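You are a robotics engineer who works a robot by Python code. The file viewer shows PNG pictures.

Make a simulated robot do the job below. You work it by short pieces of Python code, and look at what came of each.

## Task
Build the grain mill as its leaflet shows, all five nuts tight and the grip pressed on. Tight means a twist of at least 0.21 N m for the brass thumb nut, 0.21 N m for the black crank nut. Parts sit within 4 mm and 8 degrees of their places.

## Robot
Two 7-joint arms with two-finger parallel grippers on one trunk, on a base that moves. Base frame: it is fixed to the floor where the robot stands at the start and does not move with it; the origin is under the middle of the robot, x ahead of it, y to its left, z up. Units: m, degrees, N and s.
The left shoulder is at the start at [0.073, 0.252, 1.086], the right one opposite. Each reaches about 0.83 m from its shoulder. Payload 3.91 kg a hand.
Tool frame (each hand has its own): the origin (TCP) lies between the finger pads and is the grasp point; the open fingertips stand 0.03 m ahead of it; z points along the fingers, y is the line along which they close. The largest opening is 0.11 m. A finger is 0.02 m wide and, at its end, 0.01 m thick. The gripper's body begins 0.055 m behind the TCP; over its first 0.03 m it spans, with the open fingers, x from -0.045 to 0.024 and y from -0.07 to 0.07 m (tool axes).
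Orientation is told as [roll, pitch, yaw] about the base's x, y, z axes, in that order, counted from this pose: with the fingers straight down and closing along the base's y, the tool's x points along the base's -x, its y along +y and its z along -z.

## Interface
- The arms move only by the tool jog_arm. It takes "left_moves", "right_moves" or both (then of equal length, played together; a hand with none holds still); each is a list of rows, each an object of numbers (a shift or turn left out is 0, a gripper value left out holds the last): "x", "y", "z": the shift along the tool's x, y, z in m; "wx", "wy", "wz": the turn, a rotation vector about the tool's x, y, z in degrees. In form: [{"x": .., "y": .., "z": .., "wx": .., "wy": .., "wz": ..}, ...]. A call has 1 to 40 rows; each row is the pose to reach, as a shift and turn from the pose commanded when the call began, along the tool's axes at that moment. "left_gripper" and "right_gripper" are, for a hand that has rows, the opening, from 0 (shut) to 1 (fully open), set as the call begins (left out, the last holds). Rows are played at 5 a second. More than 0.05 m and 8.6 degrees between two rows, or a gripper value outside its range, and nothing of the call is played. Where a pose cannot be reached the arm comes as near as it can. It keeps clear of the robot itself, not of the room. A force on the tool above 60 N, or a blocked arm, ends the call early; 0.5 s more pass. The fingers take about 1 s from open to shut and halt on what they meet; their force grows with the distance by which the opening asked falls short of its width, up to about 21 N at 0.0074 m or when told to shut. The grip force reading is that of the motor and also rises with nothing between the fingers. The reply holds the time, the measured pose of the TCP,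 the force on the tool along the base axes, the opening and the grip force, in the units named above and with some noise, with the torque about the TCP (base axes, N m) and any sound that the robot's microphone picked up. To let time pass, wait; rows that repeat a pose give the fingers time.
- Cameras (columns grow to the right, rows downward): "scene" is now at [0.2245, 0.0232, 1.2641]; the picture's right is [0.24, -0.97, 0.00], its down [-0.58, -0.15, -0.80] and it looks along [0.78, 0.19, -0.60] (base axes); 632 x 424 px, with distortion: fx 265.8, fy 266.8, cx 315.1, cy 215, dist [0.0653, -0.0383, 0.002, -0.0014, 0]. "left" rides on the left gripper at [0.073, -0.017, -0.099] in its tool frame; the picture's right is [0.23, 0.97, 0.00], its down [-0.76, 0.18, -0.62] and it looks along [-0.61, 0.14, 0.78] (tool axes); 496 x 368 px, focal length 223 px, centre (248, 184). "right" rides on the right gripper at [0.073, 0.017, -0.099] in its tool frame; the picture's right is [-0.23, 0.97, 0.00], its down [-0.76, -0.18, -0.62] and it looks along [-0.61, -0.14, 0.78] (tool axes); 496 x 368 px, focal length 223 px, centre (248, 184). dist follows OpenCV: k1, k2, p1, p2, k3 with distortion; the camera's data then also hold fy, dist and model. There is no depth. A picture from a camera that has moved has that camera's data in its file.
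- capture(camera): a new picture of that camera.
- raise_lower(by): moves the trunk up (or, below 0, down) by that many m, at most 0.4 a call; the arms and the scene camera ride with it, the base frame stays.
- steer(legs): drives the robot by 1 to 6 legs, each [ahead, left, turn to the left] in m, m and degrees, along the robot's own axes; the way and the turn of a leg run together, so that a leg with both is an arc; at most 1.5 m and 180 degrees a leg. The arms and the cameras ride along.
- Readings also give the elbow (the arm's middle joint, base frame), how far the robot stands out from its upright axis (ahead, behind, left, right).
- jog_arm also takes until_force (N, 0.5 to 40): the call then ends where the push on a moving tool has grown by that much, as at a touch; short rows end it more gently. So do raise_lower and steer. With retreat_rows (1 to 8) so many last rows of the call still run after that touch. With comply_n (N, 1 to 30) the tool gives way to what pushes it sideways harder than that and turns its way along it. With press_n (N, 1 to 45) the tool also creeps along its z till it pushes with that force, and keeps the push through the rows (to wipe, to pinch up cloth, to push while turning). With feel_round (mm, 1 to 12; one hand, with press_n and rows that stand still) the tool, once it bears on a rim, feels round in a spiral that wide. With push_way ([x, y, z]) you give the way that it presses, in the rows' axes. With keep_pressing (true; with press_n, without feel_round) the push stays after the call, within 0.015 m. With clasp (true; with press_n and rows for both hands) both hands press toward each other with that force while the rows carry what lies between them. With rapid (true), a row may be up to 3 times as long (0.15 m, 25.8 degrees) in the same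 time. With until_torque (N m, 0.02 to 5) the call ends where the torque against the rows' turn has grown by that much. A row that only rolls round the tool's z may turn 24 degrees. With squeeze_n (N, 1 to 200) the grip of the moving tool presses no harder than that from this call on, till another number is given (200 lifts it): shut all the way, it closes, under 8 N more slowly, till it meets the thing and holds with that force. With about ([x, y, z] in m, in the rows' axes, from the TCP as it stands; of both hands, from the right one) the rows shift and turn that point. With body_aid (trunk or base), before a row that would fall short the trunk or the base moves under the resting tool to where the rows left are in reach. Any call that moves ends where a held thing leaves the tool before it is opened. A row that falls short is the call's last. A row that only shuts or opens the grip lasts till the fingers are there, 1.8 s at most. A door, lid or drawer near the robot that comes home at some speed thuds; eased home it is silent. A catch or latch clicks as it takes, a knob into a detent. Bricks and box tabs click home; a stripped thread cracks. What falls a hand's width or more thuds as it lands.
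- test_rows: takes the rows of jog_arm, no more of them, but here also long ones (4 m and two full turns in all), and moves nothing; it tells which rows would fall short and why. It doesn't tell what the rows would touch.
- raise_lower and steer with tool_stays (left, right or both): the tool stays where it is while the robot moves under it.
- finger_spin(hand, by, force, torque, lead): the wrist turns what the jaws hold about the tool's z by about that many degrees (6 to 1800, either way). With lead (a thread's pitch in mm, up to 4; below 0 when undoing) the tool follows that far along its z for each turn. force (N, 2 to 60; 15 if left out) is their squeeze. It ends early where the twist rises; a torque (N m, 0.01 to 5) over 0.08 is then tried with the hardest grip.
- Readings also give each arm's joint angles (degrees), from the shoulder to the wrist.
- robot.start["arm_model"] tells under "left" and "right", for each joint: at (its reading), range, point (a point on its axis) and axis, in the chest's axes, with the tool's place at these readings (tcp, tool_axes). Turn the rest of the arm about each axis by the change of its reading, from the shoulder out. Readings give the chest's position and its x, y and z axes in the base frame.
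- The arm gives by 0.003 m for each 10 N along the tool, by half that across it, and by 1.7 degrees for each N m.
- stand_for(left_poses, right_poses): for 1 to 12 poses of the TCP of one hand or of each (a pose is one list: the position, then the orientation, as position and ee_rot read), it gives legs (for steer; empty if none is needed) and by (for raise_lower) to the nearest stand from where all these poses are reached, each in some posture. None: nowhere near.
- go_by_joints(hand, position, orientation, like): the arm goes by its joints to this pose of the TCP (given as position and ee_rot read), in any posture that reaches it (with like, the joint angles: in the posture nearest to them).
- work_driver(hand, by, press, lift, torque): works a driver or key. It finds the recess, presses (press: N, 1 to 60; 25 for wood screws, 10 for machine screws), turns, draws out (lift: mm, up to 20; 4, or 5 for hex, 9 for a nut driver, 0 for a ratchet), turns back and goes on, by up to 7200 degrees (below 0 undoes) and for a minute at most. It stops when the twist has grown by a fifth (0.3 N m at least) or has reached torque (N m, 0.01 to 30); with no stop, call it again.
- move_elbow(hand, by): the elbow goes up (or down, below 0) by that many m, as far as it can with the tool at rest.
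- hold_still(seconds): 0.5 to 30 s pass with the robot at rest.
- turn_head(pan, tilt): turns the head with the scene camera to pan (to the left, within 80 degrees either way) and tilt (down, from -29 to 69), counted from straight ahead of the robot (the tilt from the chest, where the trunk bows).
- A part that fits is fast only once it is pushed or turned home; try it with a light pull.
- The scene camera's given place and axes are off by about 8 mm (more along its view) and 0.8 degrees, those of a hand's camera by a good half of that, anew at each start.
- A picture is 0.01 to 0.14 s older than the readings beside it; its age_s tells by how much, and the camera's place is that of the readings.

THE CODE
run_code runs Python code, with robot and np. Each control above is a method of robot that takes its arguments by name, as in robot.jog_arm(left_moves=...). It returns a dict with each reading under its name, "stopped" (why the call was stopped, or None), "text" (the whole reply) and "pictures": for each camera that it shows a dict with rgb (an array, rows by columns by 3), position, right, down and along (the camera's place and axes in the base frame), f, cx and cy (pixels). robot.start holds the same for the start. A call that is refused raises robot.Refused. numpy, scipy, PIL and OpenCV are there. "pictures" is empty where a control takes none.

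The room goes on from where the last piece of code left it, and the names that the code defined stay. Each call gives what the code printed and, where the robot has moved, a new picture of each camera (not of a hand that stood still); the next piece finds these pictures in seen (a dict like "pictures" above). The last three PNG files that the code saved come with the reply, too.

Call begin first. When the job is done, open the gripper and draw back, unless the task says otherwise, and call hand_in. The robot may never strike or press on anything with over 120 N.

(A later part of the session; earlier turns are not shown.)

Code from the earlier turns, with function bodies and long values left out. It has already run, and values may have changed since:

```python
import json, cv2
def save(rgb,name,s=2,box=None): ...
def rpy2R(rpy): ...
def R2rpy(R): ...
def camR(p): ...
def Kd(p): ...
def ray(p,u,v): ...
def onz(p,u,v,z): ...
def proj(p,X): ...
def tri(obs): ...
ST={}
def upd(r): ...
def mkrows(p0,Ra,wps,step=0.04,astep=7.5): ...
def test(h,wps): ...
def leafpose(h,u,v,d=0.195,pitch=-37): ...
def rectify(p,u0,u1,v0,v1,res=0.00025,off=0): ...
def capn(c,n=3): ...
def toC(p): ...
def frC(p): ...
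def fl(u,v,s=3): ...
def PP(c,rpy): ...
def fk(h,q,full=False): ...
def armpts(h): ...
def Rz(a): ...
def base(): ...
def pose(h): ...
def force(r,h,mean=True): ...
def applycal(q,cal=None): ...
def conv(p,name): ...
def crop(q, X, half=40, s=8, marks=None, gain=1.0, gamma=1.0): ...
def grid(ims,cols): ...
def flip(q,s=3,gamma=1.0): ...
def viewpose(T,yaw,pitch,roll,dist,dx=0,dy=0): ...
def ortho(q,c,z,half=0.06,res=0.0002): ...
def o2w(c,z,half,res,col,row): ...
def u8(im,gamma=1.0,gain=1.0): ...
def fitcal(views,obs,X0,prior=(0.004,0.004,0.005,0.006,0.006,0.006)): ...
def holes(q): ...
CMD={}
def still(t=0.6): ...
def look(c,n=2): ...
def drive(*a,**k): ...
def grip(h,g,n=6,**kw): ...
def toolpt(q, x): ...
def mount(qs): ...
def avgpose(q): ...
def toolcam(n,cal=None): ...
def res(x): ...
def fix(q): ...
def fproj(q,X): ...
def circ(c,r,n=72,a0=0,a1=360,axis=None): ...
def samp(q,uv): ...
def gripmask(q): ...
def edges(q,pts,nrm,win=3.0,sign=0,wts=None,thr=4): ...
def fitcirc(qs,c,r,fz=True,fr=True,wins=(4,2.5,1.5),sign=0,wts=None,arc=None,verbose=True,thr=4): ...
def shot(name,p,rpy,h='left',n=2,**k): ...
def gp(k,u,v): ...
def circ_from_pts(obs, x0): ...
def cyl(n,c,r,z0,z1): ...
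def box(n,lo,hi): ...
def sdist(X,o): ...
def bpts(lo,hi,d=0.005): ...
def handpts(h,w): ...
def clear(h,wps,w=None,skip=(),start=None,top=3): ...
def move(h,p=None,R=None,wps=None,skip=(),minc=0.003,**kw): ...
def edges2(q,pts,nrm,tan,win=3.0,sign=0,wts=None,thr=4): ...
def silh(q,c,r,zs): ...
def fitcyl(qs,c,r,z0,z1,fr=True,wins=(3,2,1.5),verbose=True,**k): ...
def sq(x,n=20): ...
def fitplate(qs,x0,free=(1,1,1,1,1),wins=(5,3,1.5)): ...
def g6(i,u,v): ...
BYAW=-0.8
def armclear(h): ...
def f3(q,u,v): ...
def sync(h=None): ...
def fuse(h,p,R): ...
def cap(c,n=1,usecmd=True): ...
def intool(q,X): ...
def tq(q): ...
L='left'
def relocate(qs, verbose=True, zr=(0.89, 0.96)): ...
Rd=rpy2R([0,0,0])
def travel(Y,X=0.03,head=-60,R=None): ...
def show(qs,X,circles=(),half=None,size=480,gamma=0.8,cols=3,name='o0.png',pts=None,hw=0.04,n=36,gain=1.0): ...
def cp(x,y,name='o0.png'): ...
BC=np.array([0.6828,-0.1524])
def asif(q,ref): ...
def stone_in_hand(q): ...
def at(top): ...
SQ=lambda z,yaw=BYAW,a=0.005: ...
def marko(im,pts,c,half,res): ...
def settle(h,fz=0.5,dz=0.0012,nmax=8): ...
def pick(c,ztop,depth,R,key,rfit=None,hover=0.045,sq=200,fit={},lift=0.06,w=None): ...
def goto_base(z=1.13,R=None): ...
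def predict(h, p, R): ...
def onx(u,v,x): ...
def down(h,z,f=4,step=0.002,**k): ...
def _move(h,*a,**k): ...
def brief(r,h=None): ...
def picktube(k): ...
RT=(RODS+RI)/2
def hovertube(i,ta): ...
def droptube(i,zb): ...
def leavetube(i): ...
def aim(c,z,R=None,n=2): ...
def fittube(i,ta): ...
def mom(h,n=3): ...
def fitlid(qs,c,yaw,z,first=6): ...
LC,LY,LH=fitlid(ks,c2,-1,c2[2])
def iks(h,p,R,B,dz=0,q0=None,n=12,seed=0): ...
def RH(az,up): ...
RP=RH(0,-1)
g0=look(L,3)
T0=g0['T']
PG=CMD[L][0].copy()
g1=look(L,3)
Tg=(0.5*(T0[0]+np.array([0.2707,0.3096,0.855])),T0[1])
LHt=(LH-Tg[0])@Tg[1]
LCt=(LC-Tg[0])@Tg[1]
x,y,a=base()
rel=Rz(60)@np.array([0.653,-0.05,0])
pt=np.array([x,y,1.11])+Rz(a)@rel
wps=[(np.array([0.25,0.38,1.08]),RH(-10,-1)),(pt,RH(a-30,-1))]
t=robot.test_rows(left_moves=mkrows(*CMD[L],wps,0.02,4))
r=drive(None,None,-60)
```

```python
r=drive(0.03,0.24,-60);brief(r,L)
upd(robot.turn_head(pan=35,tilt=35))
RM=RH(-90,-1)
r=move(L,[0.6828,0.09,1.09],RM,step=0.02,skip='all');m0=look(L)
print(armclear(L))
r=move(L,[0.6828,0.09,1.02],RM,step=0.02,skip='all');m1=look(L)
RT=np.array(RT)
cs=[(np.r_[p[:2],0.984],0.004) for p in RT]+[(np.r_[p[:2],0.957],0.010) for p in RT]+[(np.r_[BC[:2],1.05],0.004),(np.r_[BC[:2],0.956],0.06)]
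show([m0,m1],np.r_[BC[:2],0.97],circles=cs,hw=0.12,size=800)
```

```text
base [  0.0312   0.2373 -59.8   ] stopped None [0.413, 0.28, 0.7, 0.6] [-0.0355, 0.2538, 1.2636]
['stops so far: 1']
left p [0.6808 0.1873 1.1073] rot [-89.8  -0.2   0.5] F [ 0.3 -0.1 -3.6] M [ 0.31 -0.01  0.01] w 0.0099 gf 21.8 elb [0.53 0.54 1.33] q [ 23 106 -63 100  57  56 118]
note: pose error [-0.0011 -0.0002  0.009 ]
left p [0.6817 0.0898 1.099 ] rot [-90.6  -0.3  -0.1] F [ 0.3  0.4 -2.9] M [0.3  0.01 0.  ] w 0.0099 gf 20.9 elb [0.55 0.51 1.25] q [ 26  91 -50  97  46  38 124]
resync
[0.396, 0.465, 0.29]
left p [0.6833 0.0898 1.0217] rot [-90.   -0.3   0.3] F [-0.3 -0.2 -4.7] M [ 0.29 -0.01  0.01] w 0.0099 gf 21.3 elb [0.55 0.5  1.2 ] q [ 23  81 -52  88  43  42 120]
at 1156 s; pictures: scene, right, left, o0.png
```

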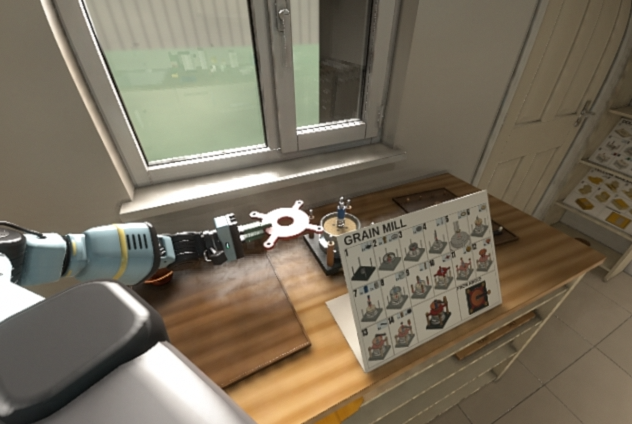

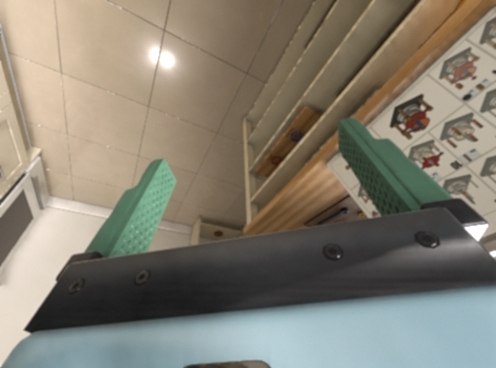

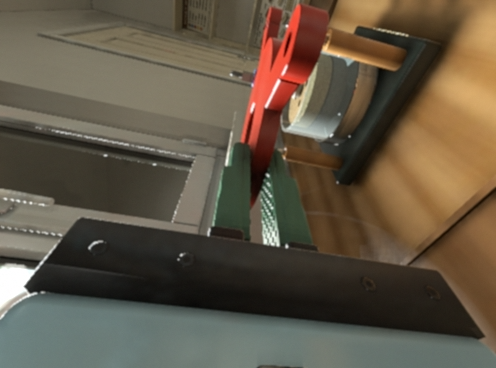

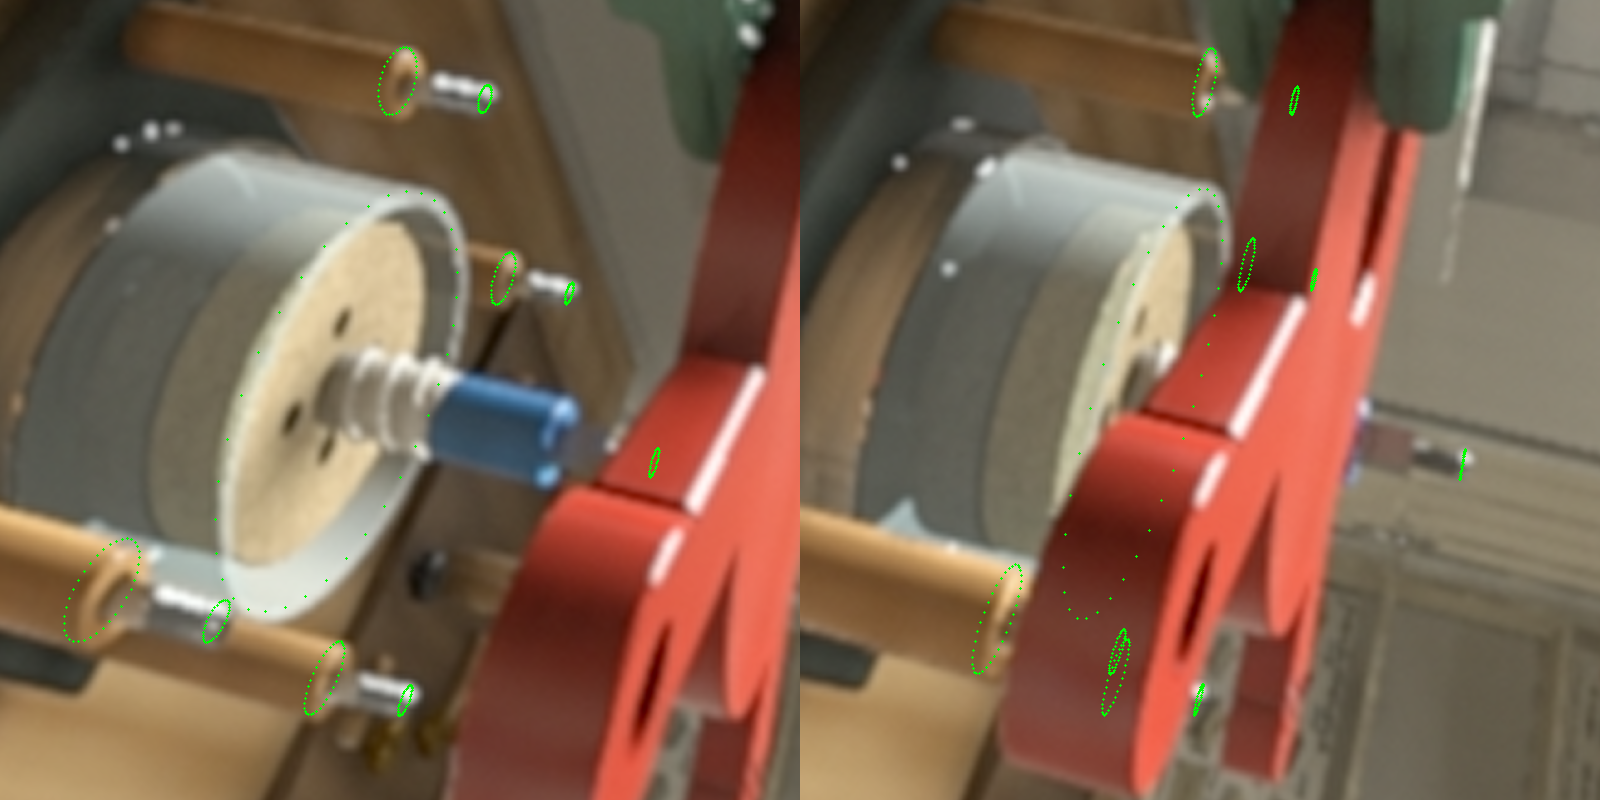

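```python
def lidpose(z,dx=0,dy=0,dyaw=0):
    R=RH(-90+BYAW+dyaw-LYt,-1);p=np.r_[BC[0]+dx,BC[1]+dy,z]-R@(LCt*[1,0,1]);return p,R
LYt=0.1-(-0.026);print(BC,BYAW)
p,R=lidpose(1.085);print(p,(p+LHt@R.T)[:,:2],RT[:,:2])
r=move(L,[0.6828,0.09,1.085],R,step=0.02,skip='all',quiet=True);look(L)
r=move(L,p,R,step=0.015,skip='all',until_force=4);m2=look(L,3);print(CMD[L][0],armclear(L))
```

```text
[ 0.6828 -0.1524] -0.8
[ 0.6845 -0.0831  1.085 ] [[ 0.7521 -0.0855]
 [ 0.6162 -0.0835]
 [ 0.6136 -0.219 ]
 [ 0.7492 -0.2215]] [[ 0.6161 -0.0834]
 [ 0.6141 -0.2196]
 [ 0.7499 -0.2214]
 [ 0.7518 -0.0854]]
left p [ 0.6854 -0.0843  1.0838] rot [-90.    0.2  -1. ] F [ 0.7  1.4 -4.4] M [ 0.3  -0.04 -0.03] w 0.0099 gf 21.1 elb [0.56 0.38 1.16] q [ 55  62 -61  77  14  23 148]
[ 0.6846 -0.0831  1.0848] [0.329, 0.325, 0.177]
at 1166 s; pictures: scene, left
```

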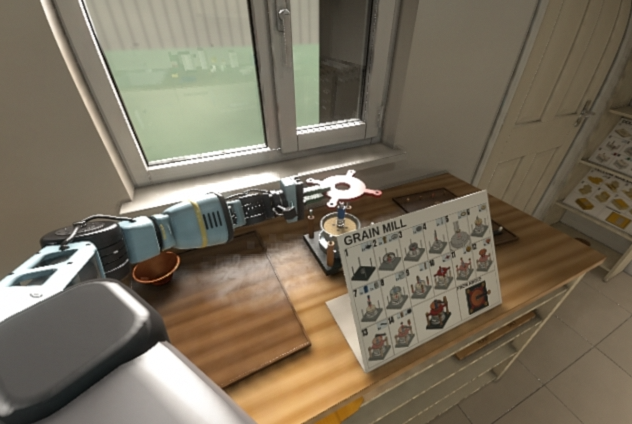

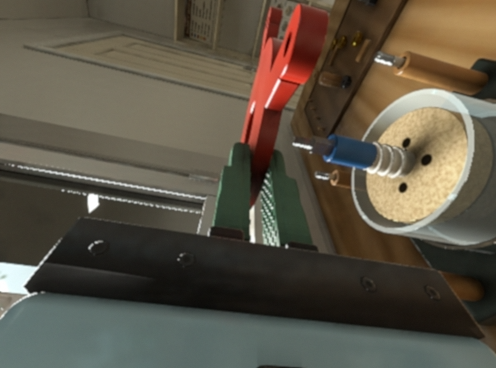

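```python
r=upd(robot.move_elbow(hand='left',by=0.06));brief(r,L);still(0.8);sync(L);look(L)
ms=[]
for z in (1.075,1.04,1.015,1.0):
    p,R=lidpose(z);r=move(L,p,R,step=0.005,skip='all',until_force=3,quiet=True);assert not r['stopped'];ms.append(look(L,3));print(CMD[L][0],ms[-1]['T'][0],force(ST,L).round(1))
brief(r,L)
def lidc(q):
    p,R=q['T'];up=-R[:,1];out=[]
    for h in LHt:
        for yy in (-0.005,0.005): out.append((p+R@[h[0],yy,h[2]],0.012,up))
        out.append((p+R@[h[0],-0.005,h[2]],0.0043,up))
    out.append((p+R@[LCt[0],-0.005,LCt[2]],0.022,up))
    return out
def ov(q,cs,sc=4,box=(0,0,496,368),g=0.8):
    im=(255*(np.clip(q['rgb'],0,255)/255.)**g).astype(np.uint8)[box[1]:box[3],box[0]:box[2]];im=cv2.resize(im,None,fx=sc,fy=sc,interpolation=cv2.INTER_CUBIC)
    for c in cs:
        uv=fproj(q,circ(c[0],c[1],40,axis=(c[2] if len(c)>2 else None)))
        for u,v in (uv+0.5-box[:2])*sc: cv2.circle(im,(int(u),int(v)),1,(0,255,0),-1)
    return im
cs=[(np.r_[p[:2],0.984],0.004) for p in RT]+[(np.r_[p[:2],z],0.010) for p in RT for z in (0.957,0.92)]+[(np.r_[BC[:2],1.05],0.004),(np.r_[BC[:2],0.956],0.06),(np.r_[BC[:2],1.019],0.011)]
save(np.hstack([ov(q,cs+lidc(q),4,(200,0,440,240)) for q in (ms[1],ms[3])]),'o0.png',1)
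```

```text
left p [ 0.6847 -0.0835  1.084 ] rot [-89.9   0.2  -1. ] F [ 0.1  0.1 -4.3] M [ 0.23 -0.03  0.02] w 0.0099 gf 21.5 elb [0.58 0.36 1.21] q [  81   64 -100   77   52   30  123]
[ 0.6843 -0.0828  1.0748] [ 0.684  -0.0829  1.0747] [ 0.1 -0.  -4. ]
[ 0.6846 -0.0832  1.0402] [ 0.6846 -0.0833  1.0403] [-0.1 -0.1 -3.9]
[ 0.6844 -0.0833  1.0152] [ 0.6842 -0.0835  1.0154] [ 0.1 -0.1 -4. ]
[ 0.6847 -0.0831  0.9998] [ 0.6849 -0.0831  0.9994] [-0.1  0.  -4. ]
left p [ 0.6854 -0.0836  0.9994] rot [-90.2  -0.2  -1. ] F [-0.5  0.  -4.5] M [ 0.28 -0.03  0.02] w 0.0099 gf 20.4 elb [0.57 0.34 1.17] q [ 70  56 -98  65  53  39 120]
at 1178 s; pictures: scene, left, o0.png
```

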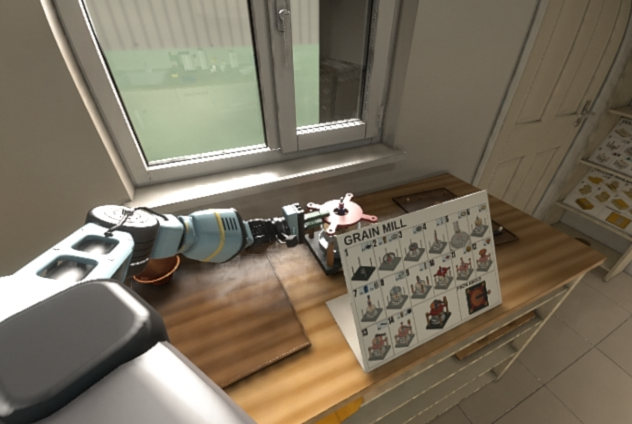

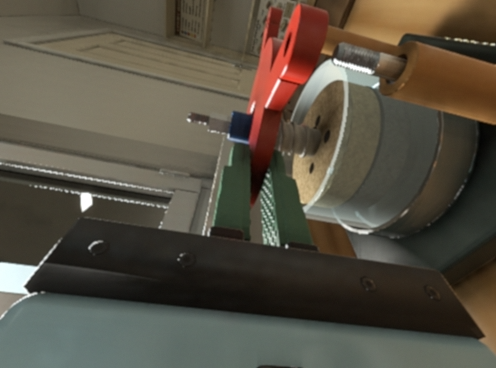

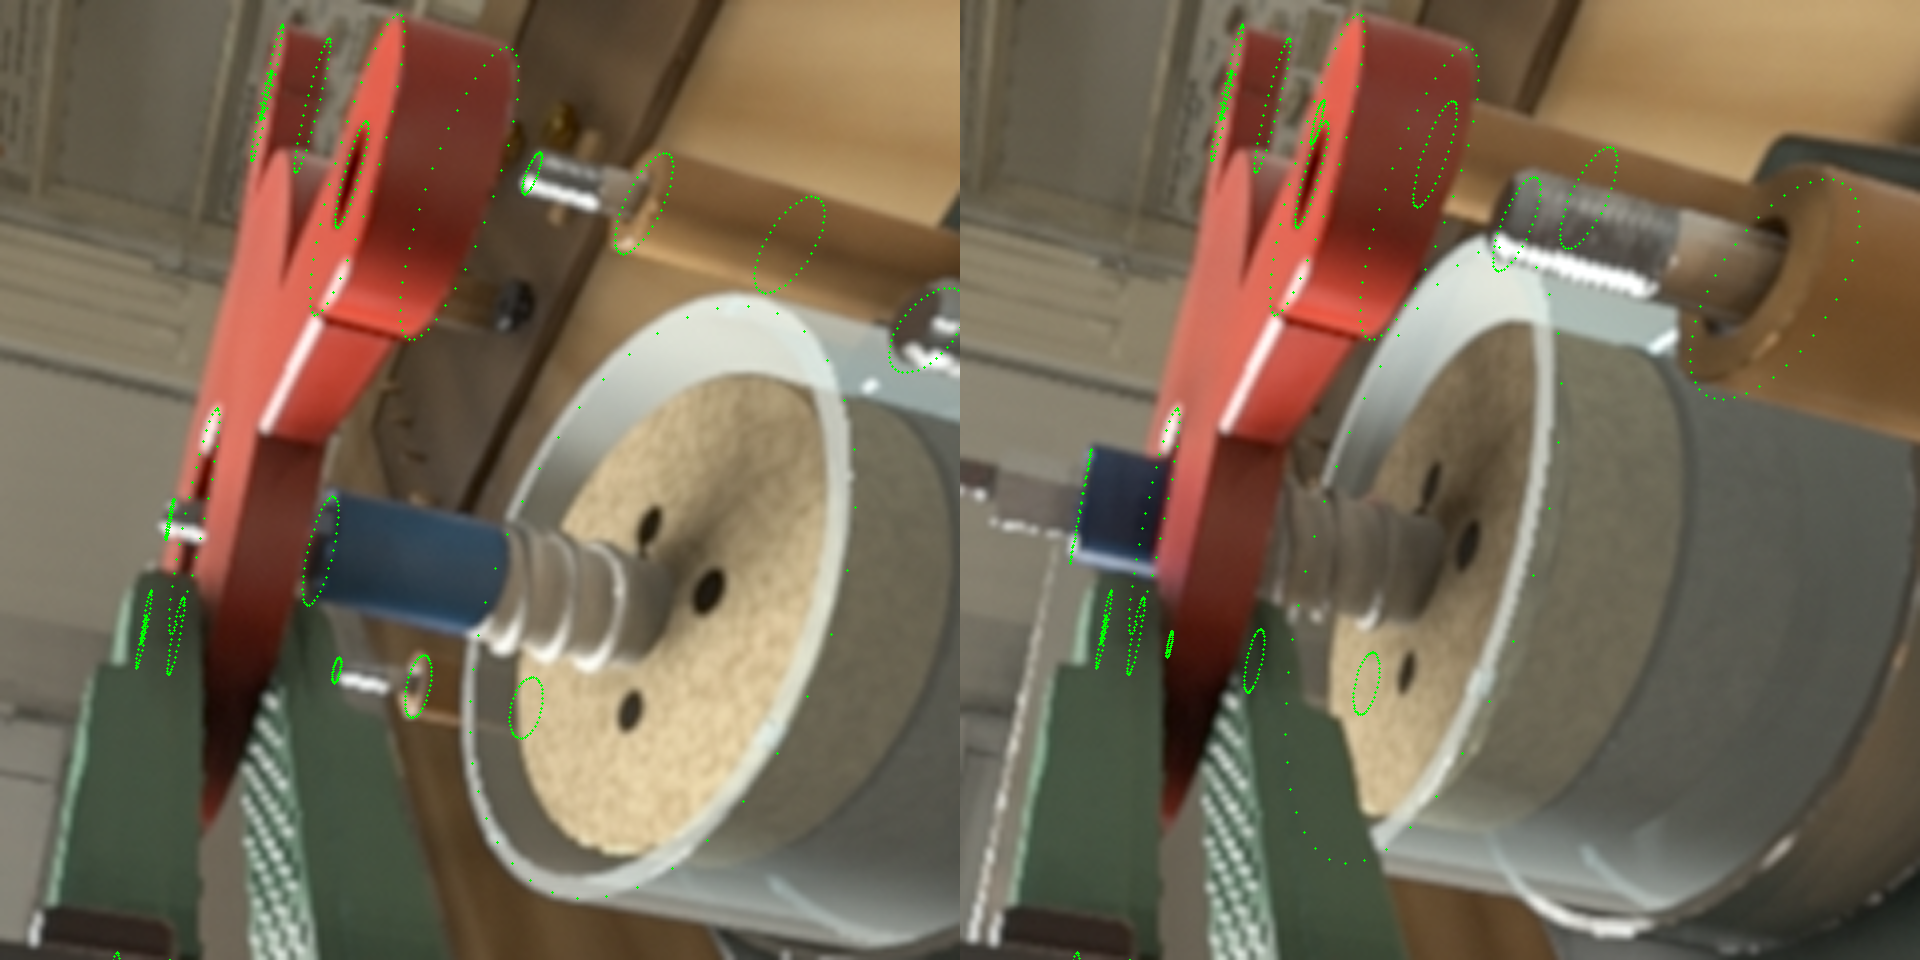

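```python
def pano(q,az=(-12,32),el=(-0.45,0.06),res=0.03):
    p,R=q['T'];up=-R[:,1];f=R[:,2];s=-R[:,0]   # azimuth from tool z toward tool -x (= +X at the mill)
    A=np.radians(np.arange(az[0],az[1],res));E=np.arange(el[1],el[0],-np.radians(res))
    D=np.cos(A)[None,:,None]*f+np.sin(A)[None,:,None]*s+E[:,None,None]*up
    uv=fproj(q,q['position']+D).astype(np.float32)
    im=cv2.remap(q['rgb'].astype(np.float32),uv[...,0],uv[...,1],cv2.INTER_CUBIC)
    return np.clip(im,0,255),np.degrees(A),E
def azel(q,X):
    p,R=q['T'];d=(np.asarray(X)-q['position'])@R;h=np.hypot(d[...,0],d[...,2]);return np.degrees(np.arctan2(-d[...,0],d[...,2])),-d[...,1]/h,h
def pshow(q,cs,name='o0.png',**k):
    im,A,E=pano(q,**k);im=(255*(im/255)**0.75).astype(np.uint8).copy()
    for c in cs:
        a,e,h=azel(q,circ(c[0],c[1],48,axis=(c[2] if len(c)>2 else None)))
        for u,v in zip((a-A[0])/(A[1]-A[0]),(e-E[0])/(E[1]-E[0])): cv2.circle(im,(int(round(u)),int(round(v))),1,(0,255,0),-1)
    for t in range(int(A[0]),int(A[-1])+1):
        u=int(round((t-A[0])/(A[1]-A[0])));cv2.line(im,(u,0),(u,8),(255,255,0),1)
        if t%2==0: cv2.putText(im,str(t),(u-6,22),0,0.4,(255,255,0),1)
    save(im,name,1)
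pshow(ms[3],cs+lidc(ms[3]),'o0.png',el=(-0.62,0.03))
pshow(ms[2],cs+lidc(ms[2]),'o1.png',el=(-0.62,0.03))
```

```text
at 1178 s; pictures: o0.png, o1.png
```

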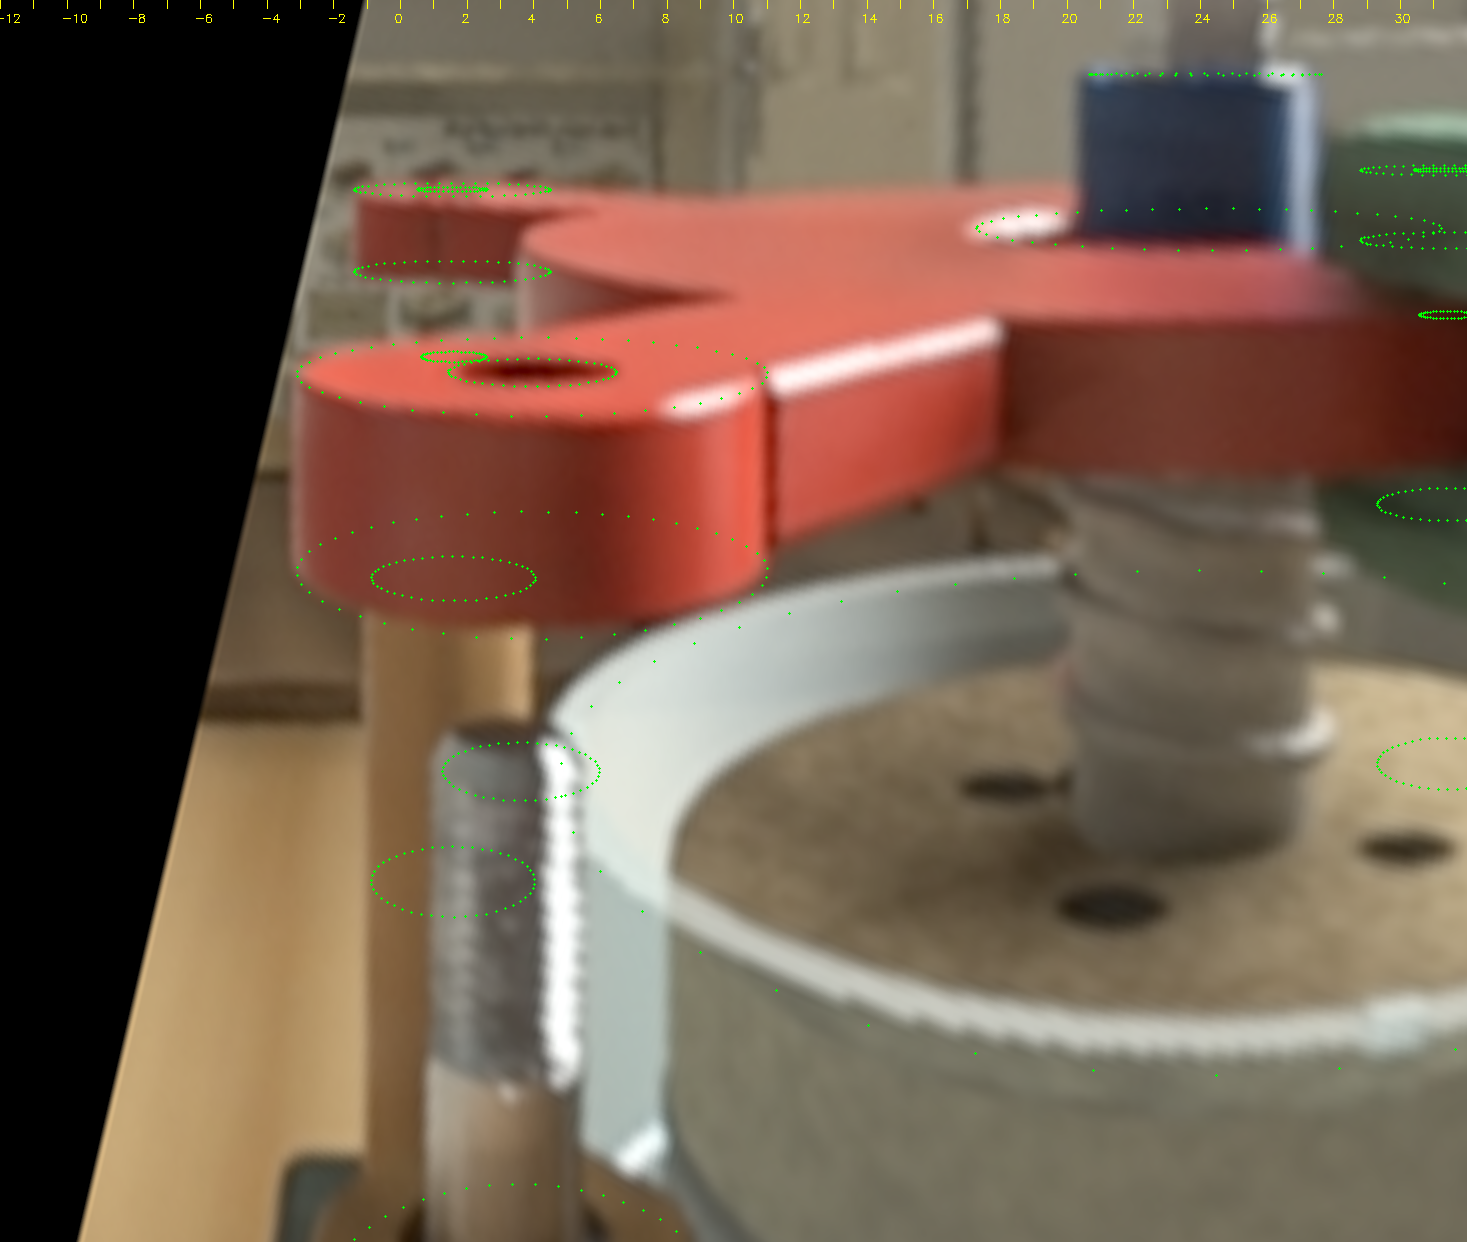

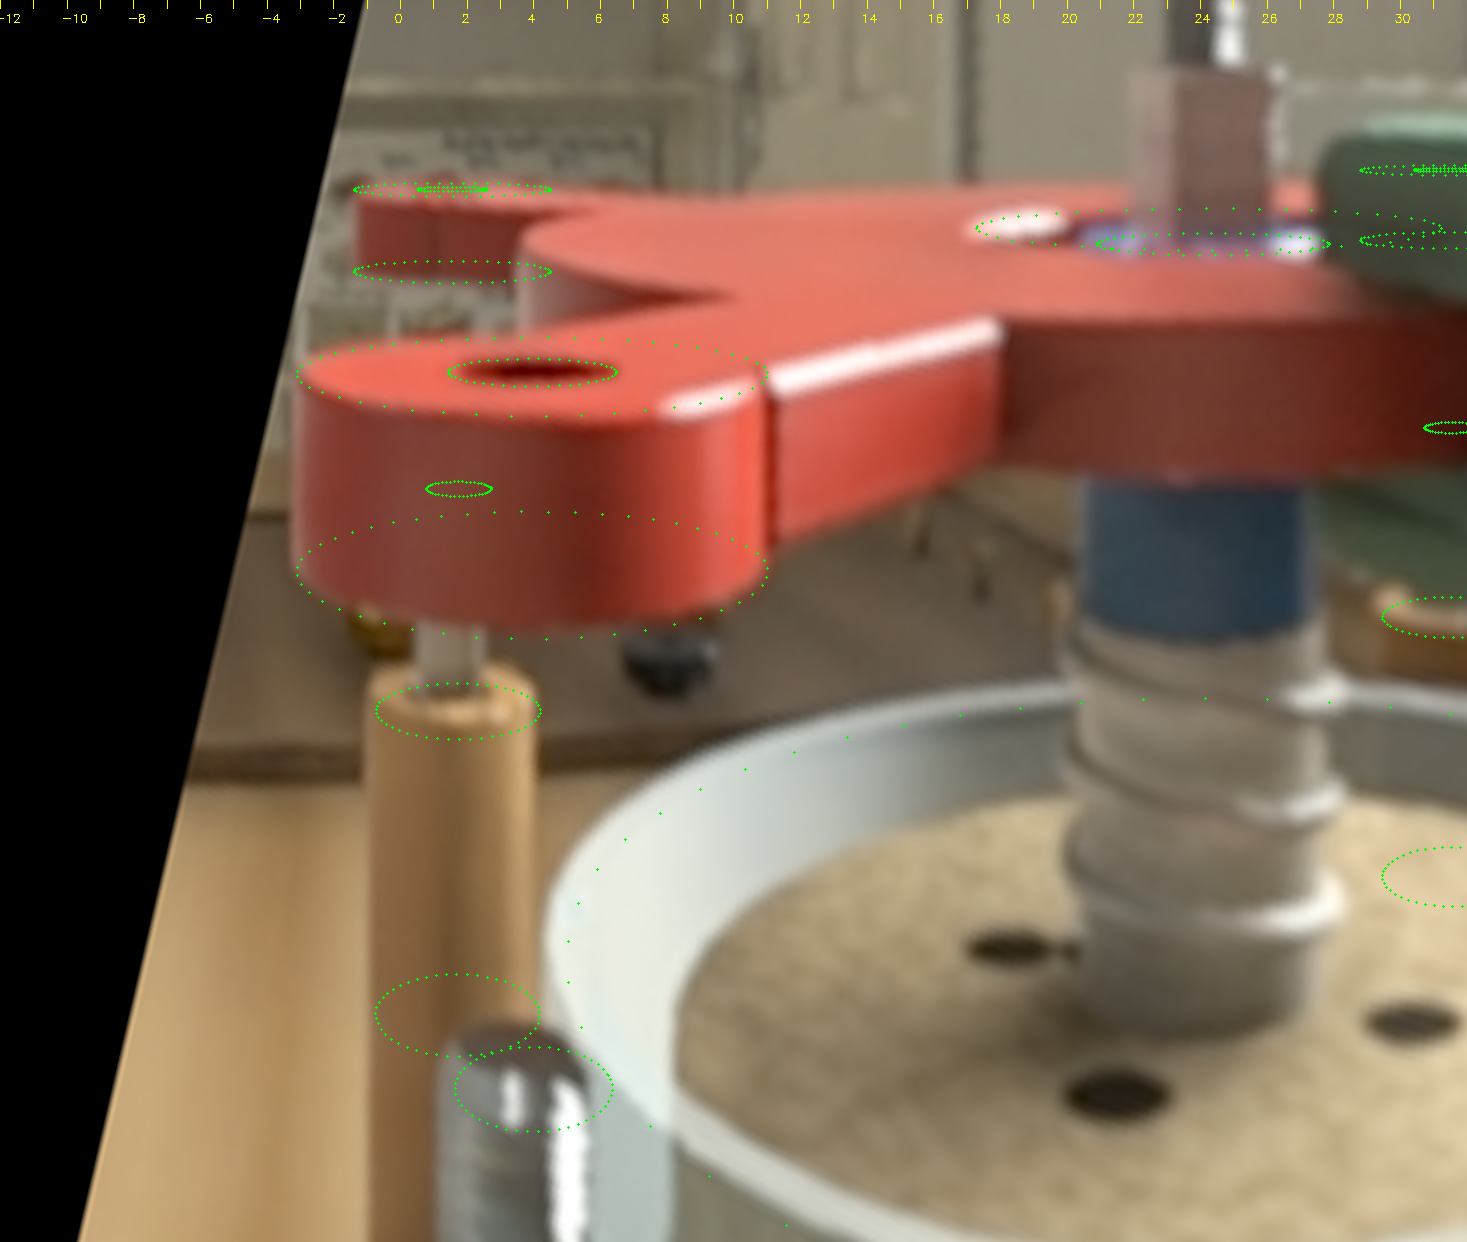

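```python
p0_,R0_=CMD[L]
def shiftlid(dx=0,dy=0,dz=0,dyaw=0,**k):
    p,R=CMD[L];c=p+R@(LCt*[1,0,1]);R2=Rz(dyaw)@R;p2=c+[dx,dy,dz]-R2@(LCt*[1,0,1])
    return move(L,p2,R2,skip='all',quiet=True,check=False,**k)
r=shiftlid(-0.00096,0,-0.005,0.24,step=0.002,until_force=3);assert not r['stopped']
q=look(L,4);print(CMD[L][0],q['T'][0],force(ST,L).round(1))
pshow(q,cs+lidc(q)+[(q['T'][0]+q['T'][1]@[LCt[0],-0.005,LCt[2]],0.064)],'o0.png',el=(-0.62,0.03))
```

```text
[ 0.6834 -0.0829  0.9949] [ 0.6834 -0.0825  0.9951] [-0.1 -0.3 -4.1]
at 1179 s; pictures: scene, left, o0.png
```

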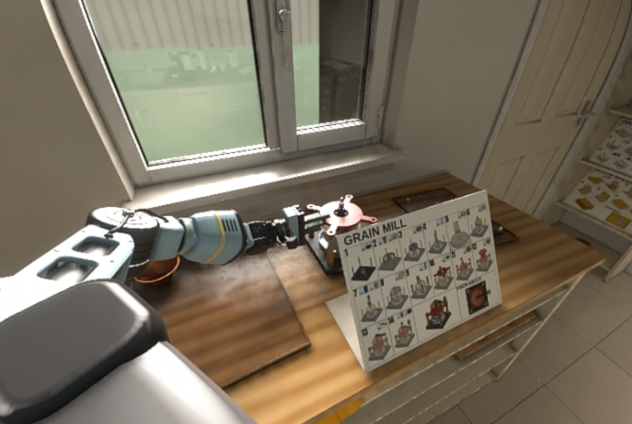

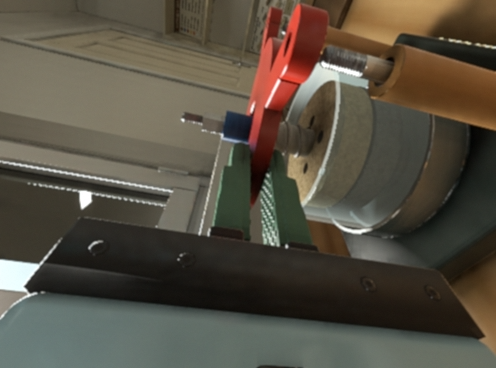

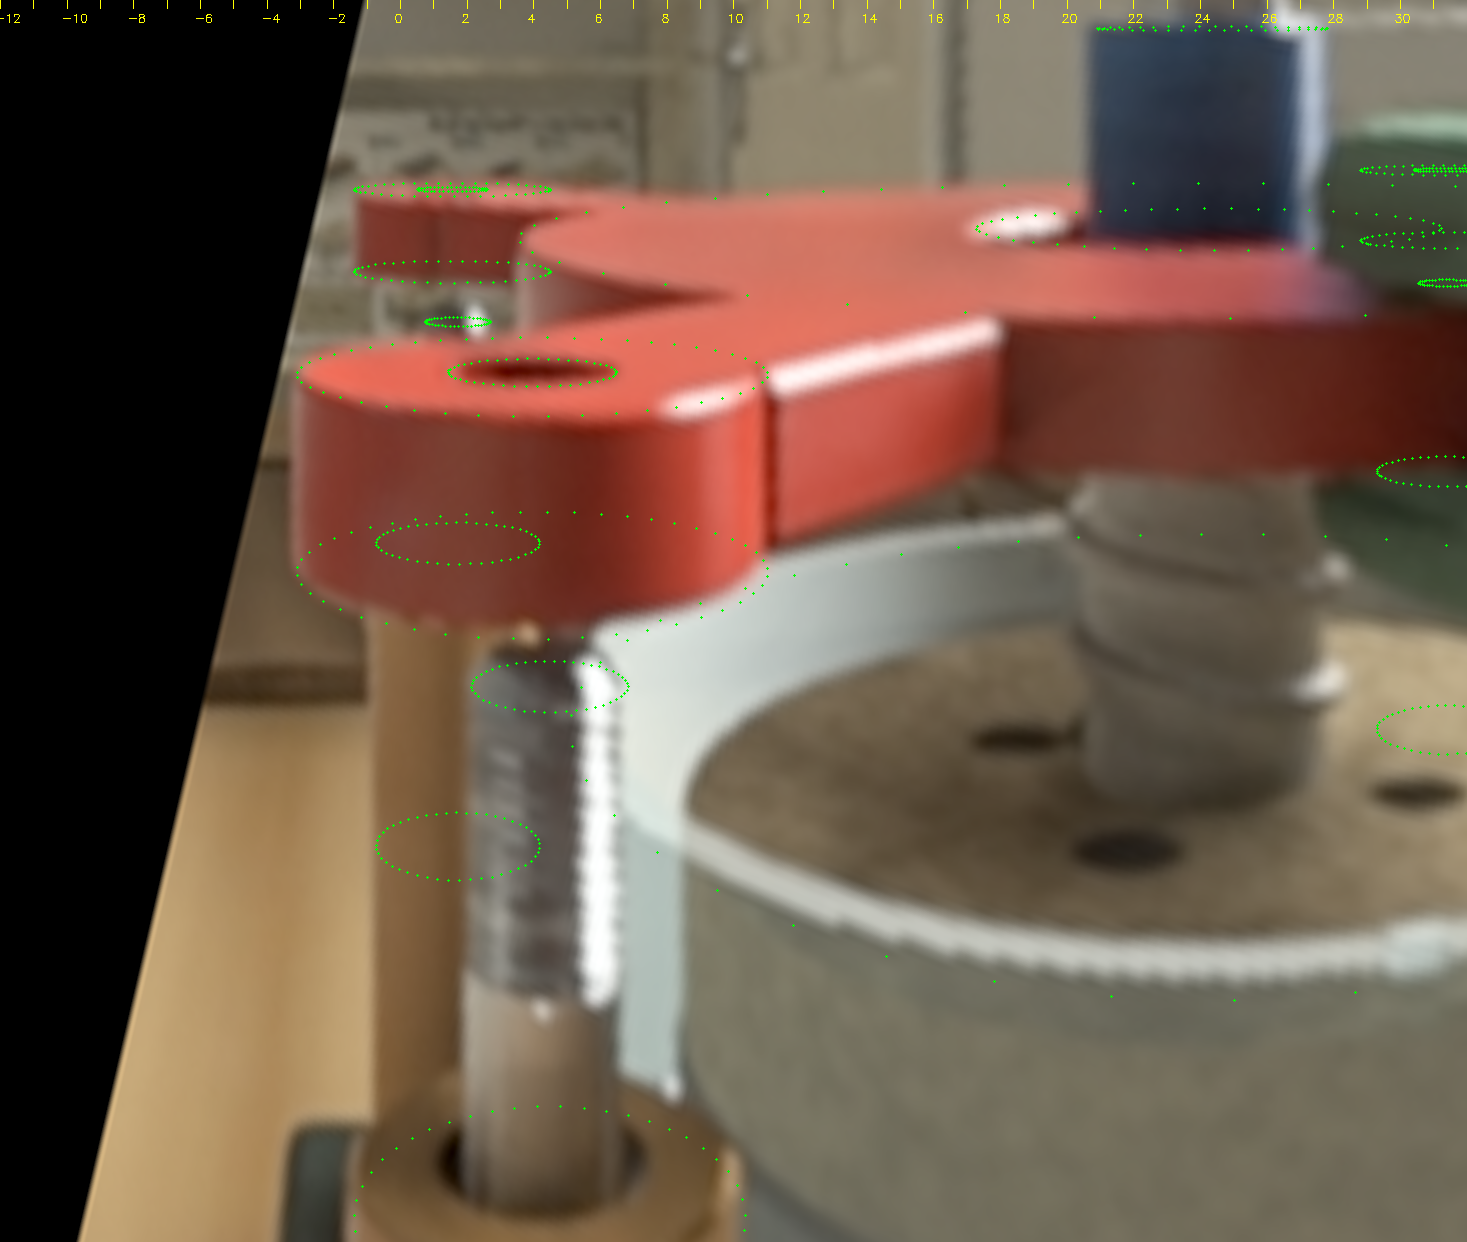

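```python
r=shiftlid(0.0003,0,-0.002,-0.2,step=0.002,until_force=3);assert not r['stopped']
q=look(L,4);print(CMD[L][0],q['T'][0],force(ST,L).round(1))
pshow(q,lidc(q),'o0.png',el=(-0.5,0.03))
```

```text
[ 0.684  -0.0828  0.993 ] [ 0.6842 -0.0828  0.9933] [ 0.1 -0.1 -3.9]
at 1181 s; pictures: scene, o0.png
```

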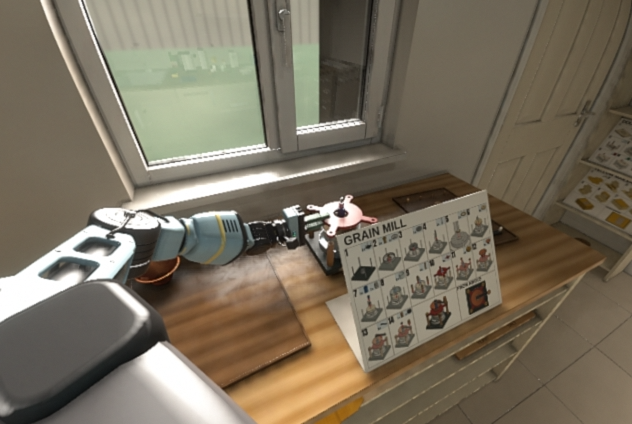

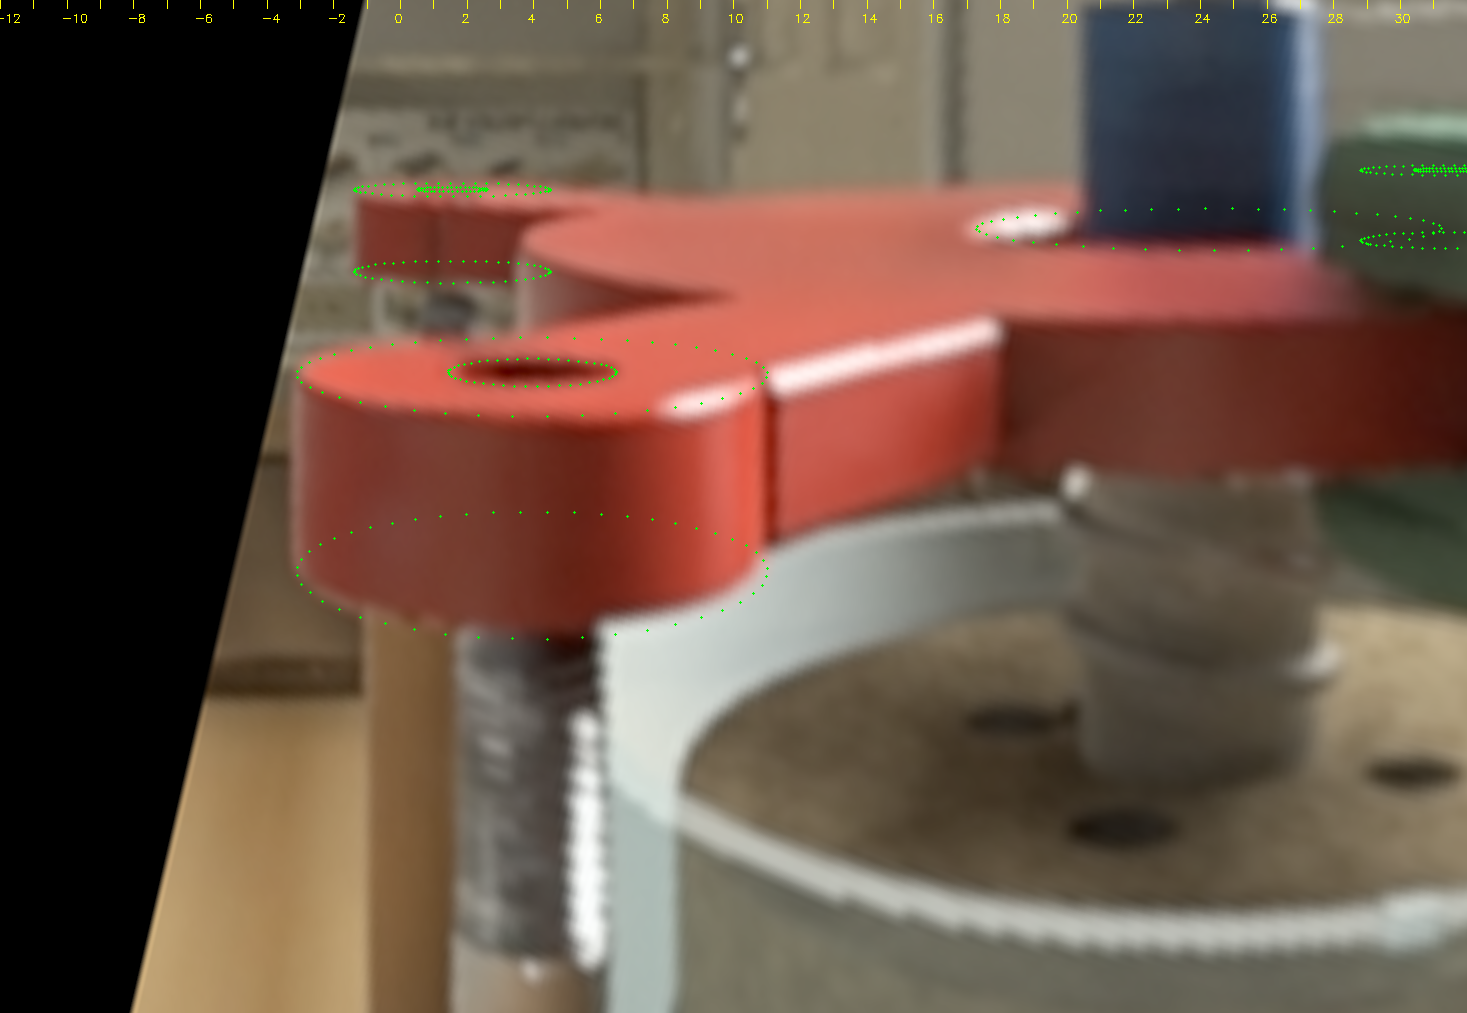

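```python
r=shiftlid(-0.00015,0,0,-0.12);still(0.6)
r=shiftlid(0,0,-0.011,0,step=0.0008,until_force=6);brief(r,L)
print(mom(L,2))
q=look(L,3);print(CMD[L][0],q['T'][0])
pshow(q,lidc(q),'o0.png',el=(-0.5,0.08))
```

```text
left p [ 0.6825 -0.083   0.982 ] rot [-89.7   0.   -0.8] F [ 0.4 -0.5 -3.4] M [ 0.26 -0.02  0.07] w 0.0099 gf 21.4 elb [0.57 0.33 1.16] q [ 68  55 -98  62  53  40 119]
(array([-0.14, -0.12, -4.04]), array([-0.267, -0.005, -0.006]))
[ 0.6839 -0.0828  0.982 ] [ 0.6841 -0.0829  0.9819]
at 1187 s; pictures: scene, left, o0.png
```

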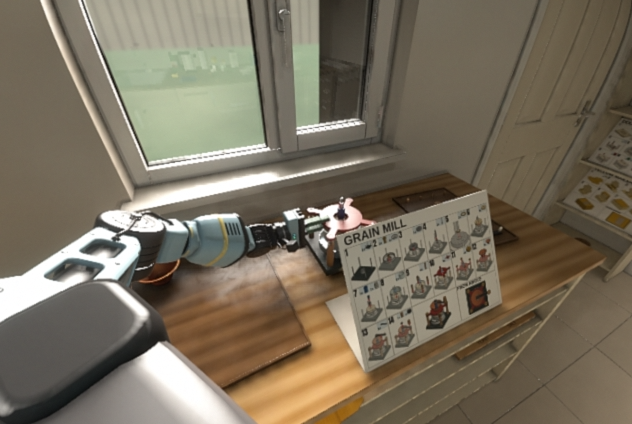

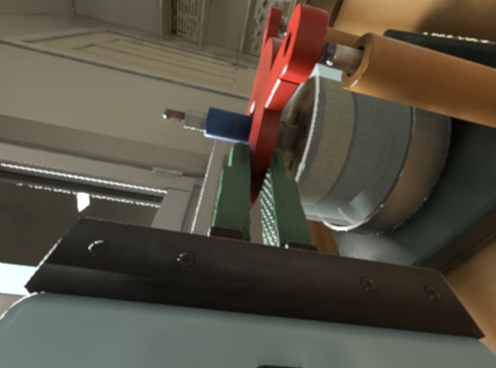

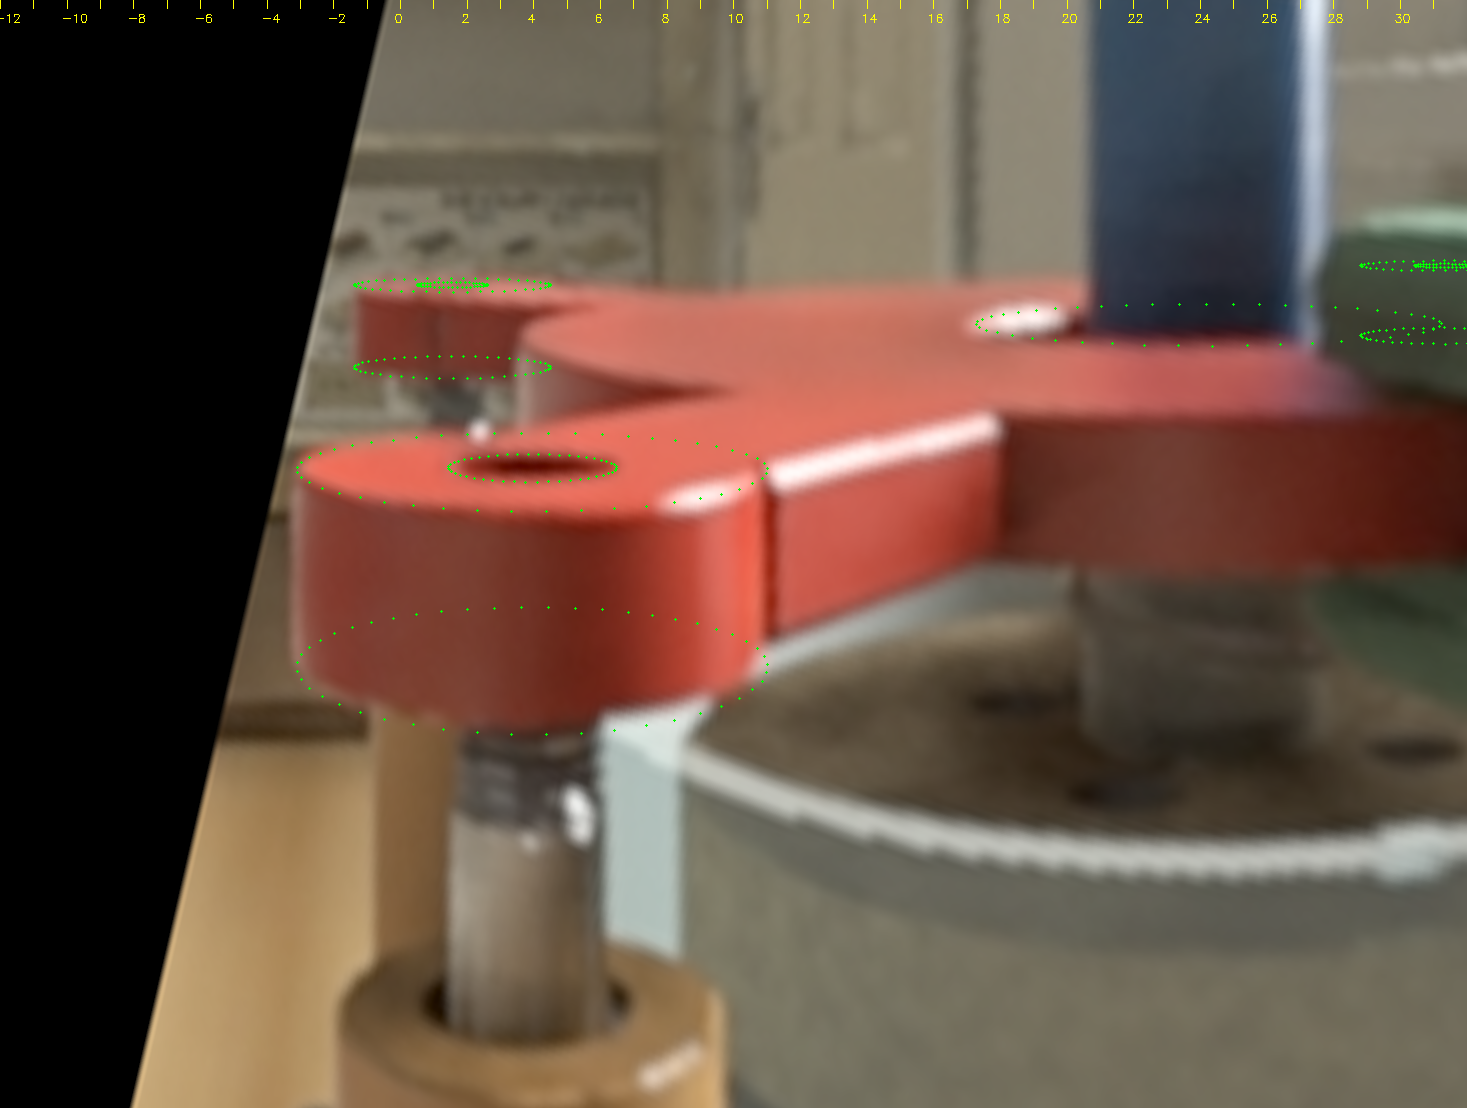

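```python
r=shiftlid(0,0,-0.004,0,step=0.0007,until_force=2.5);brief(r,L)
print(mom(L,2))
q=look(L,3);print(CMD[L][0],q['T'][0])
pshow(q,lidc(q),'o0.png',az=(-6,58),el=(-0.5,0.12),res=0.04)
```

```text
left p [ 0.6851 -0.0838  0.9772] rot [-89.8  -0.1  -0.9] F [-0.3 -0.  -3.7] M [0.26 0.02 0.  ] w 0.0099 gf 21.2 elb [0.56 0.33 1.15] q [ 68  54 -98  61  53  41 119]
(array([ 0.26, -0.02, -4.04]), array([-0.257,  0.   , -0.008]))
[ 0.684  -0.0828  0.9779] [ 0.6845 -0.083   0.9777]
at 1190 s; pictures: scene, left, o0.png
```

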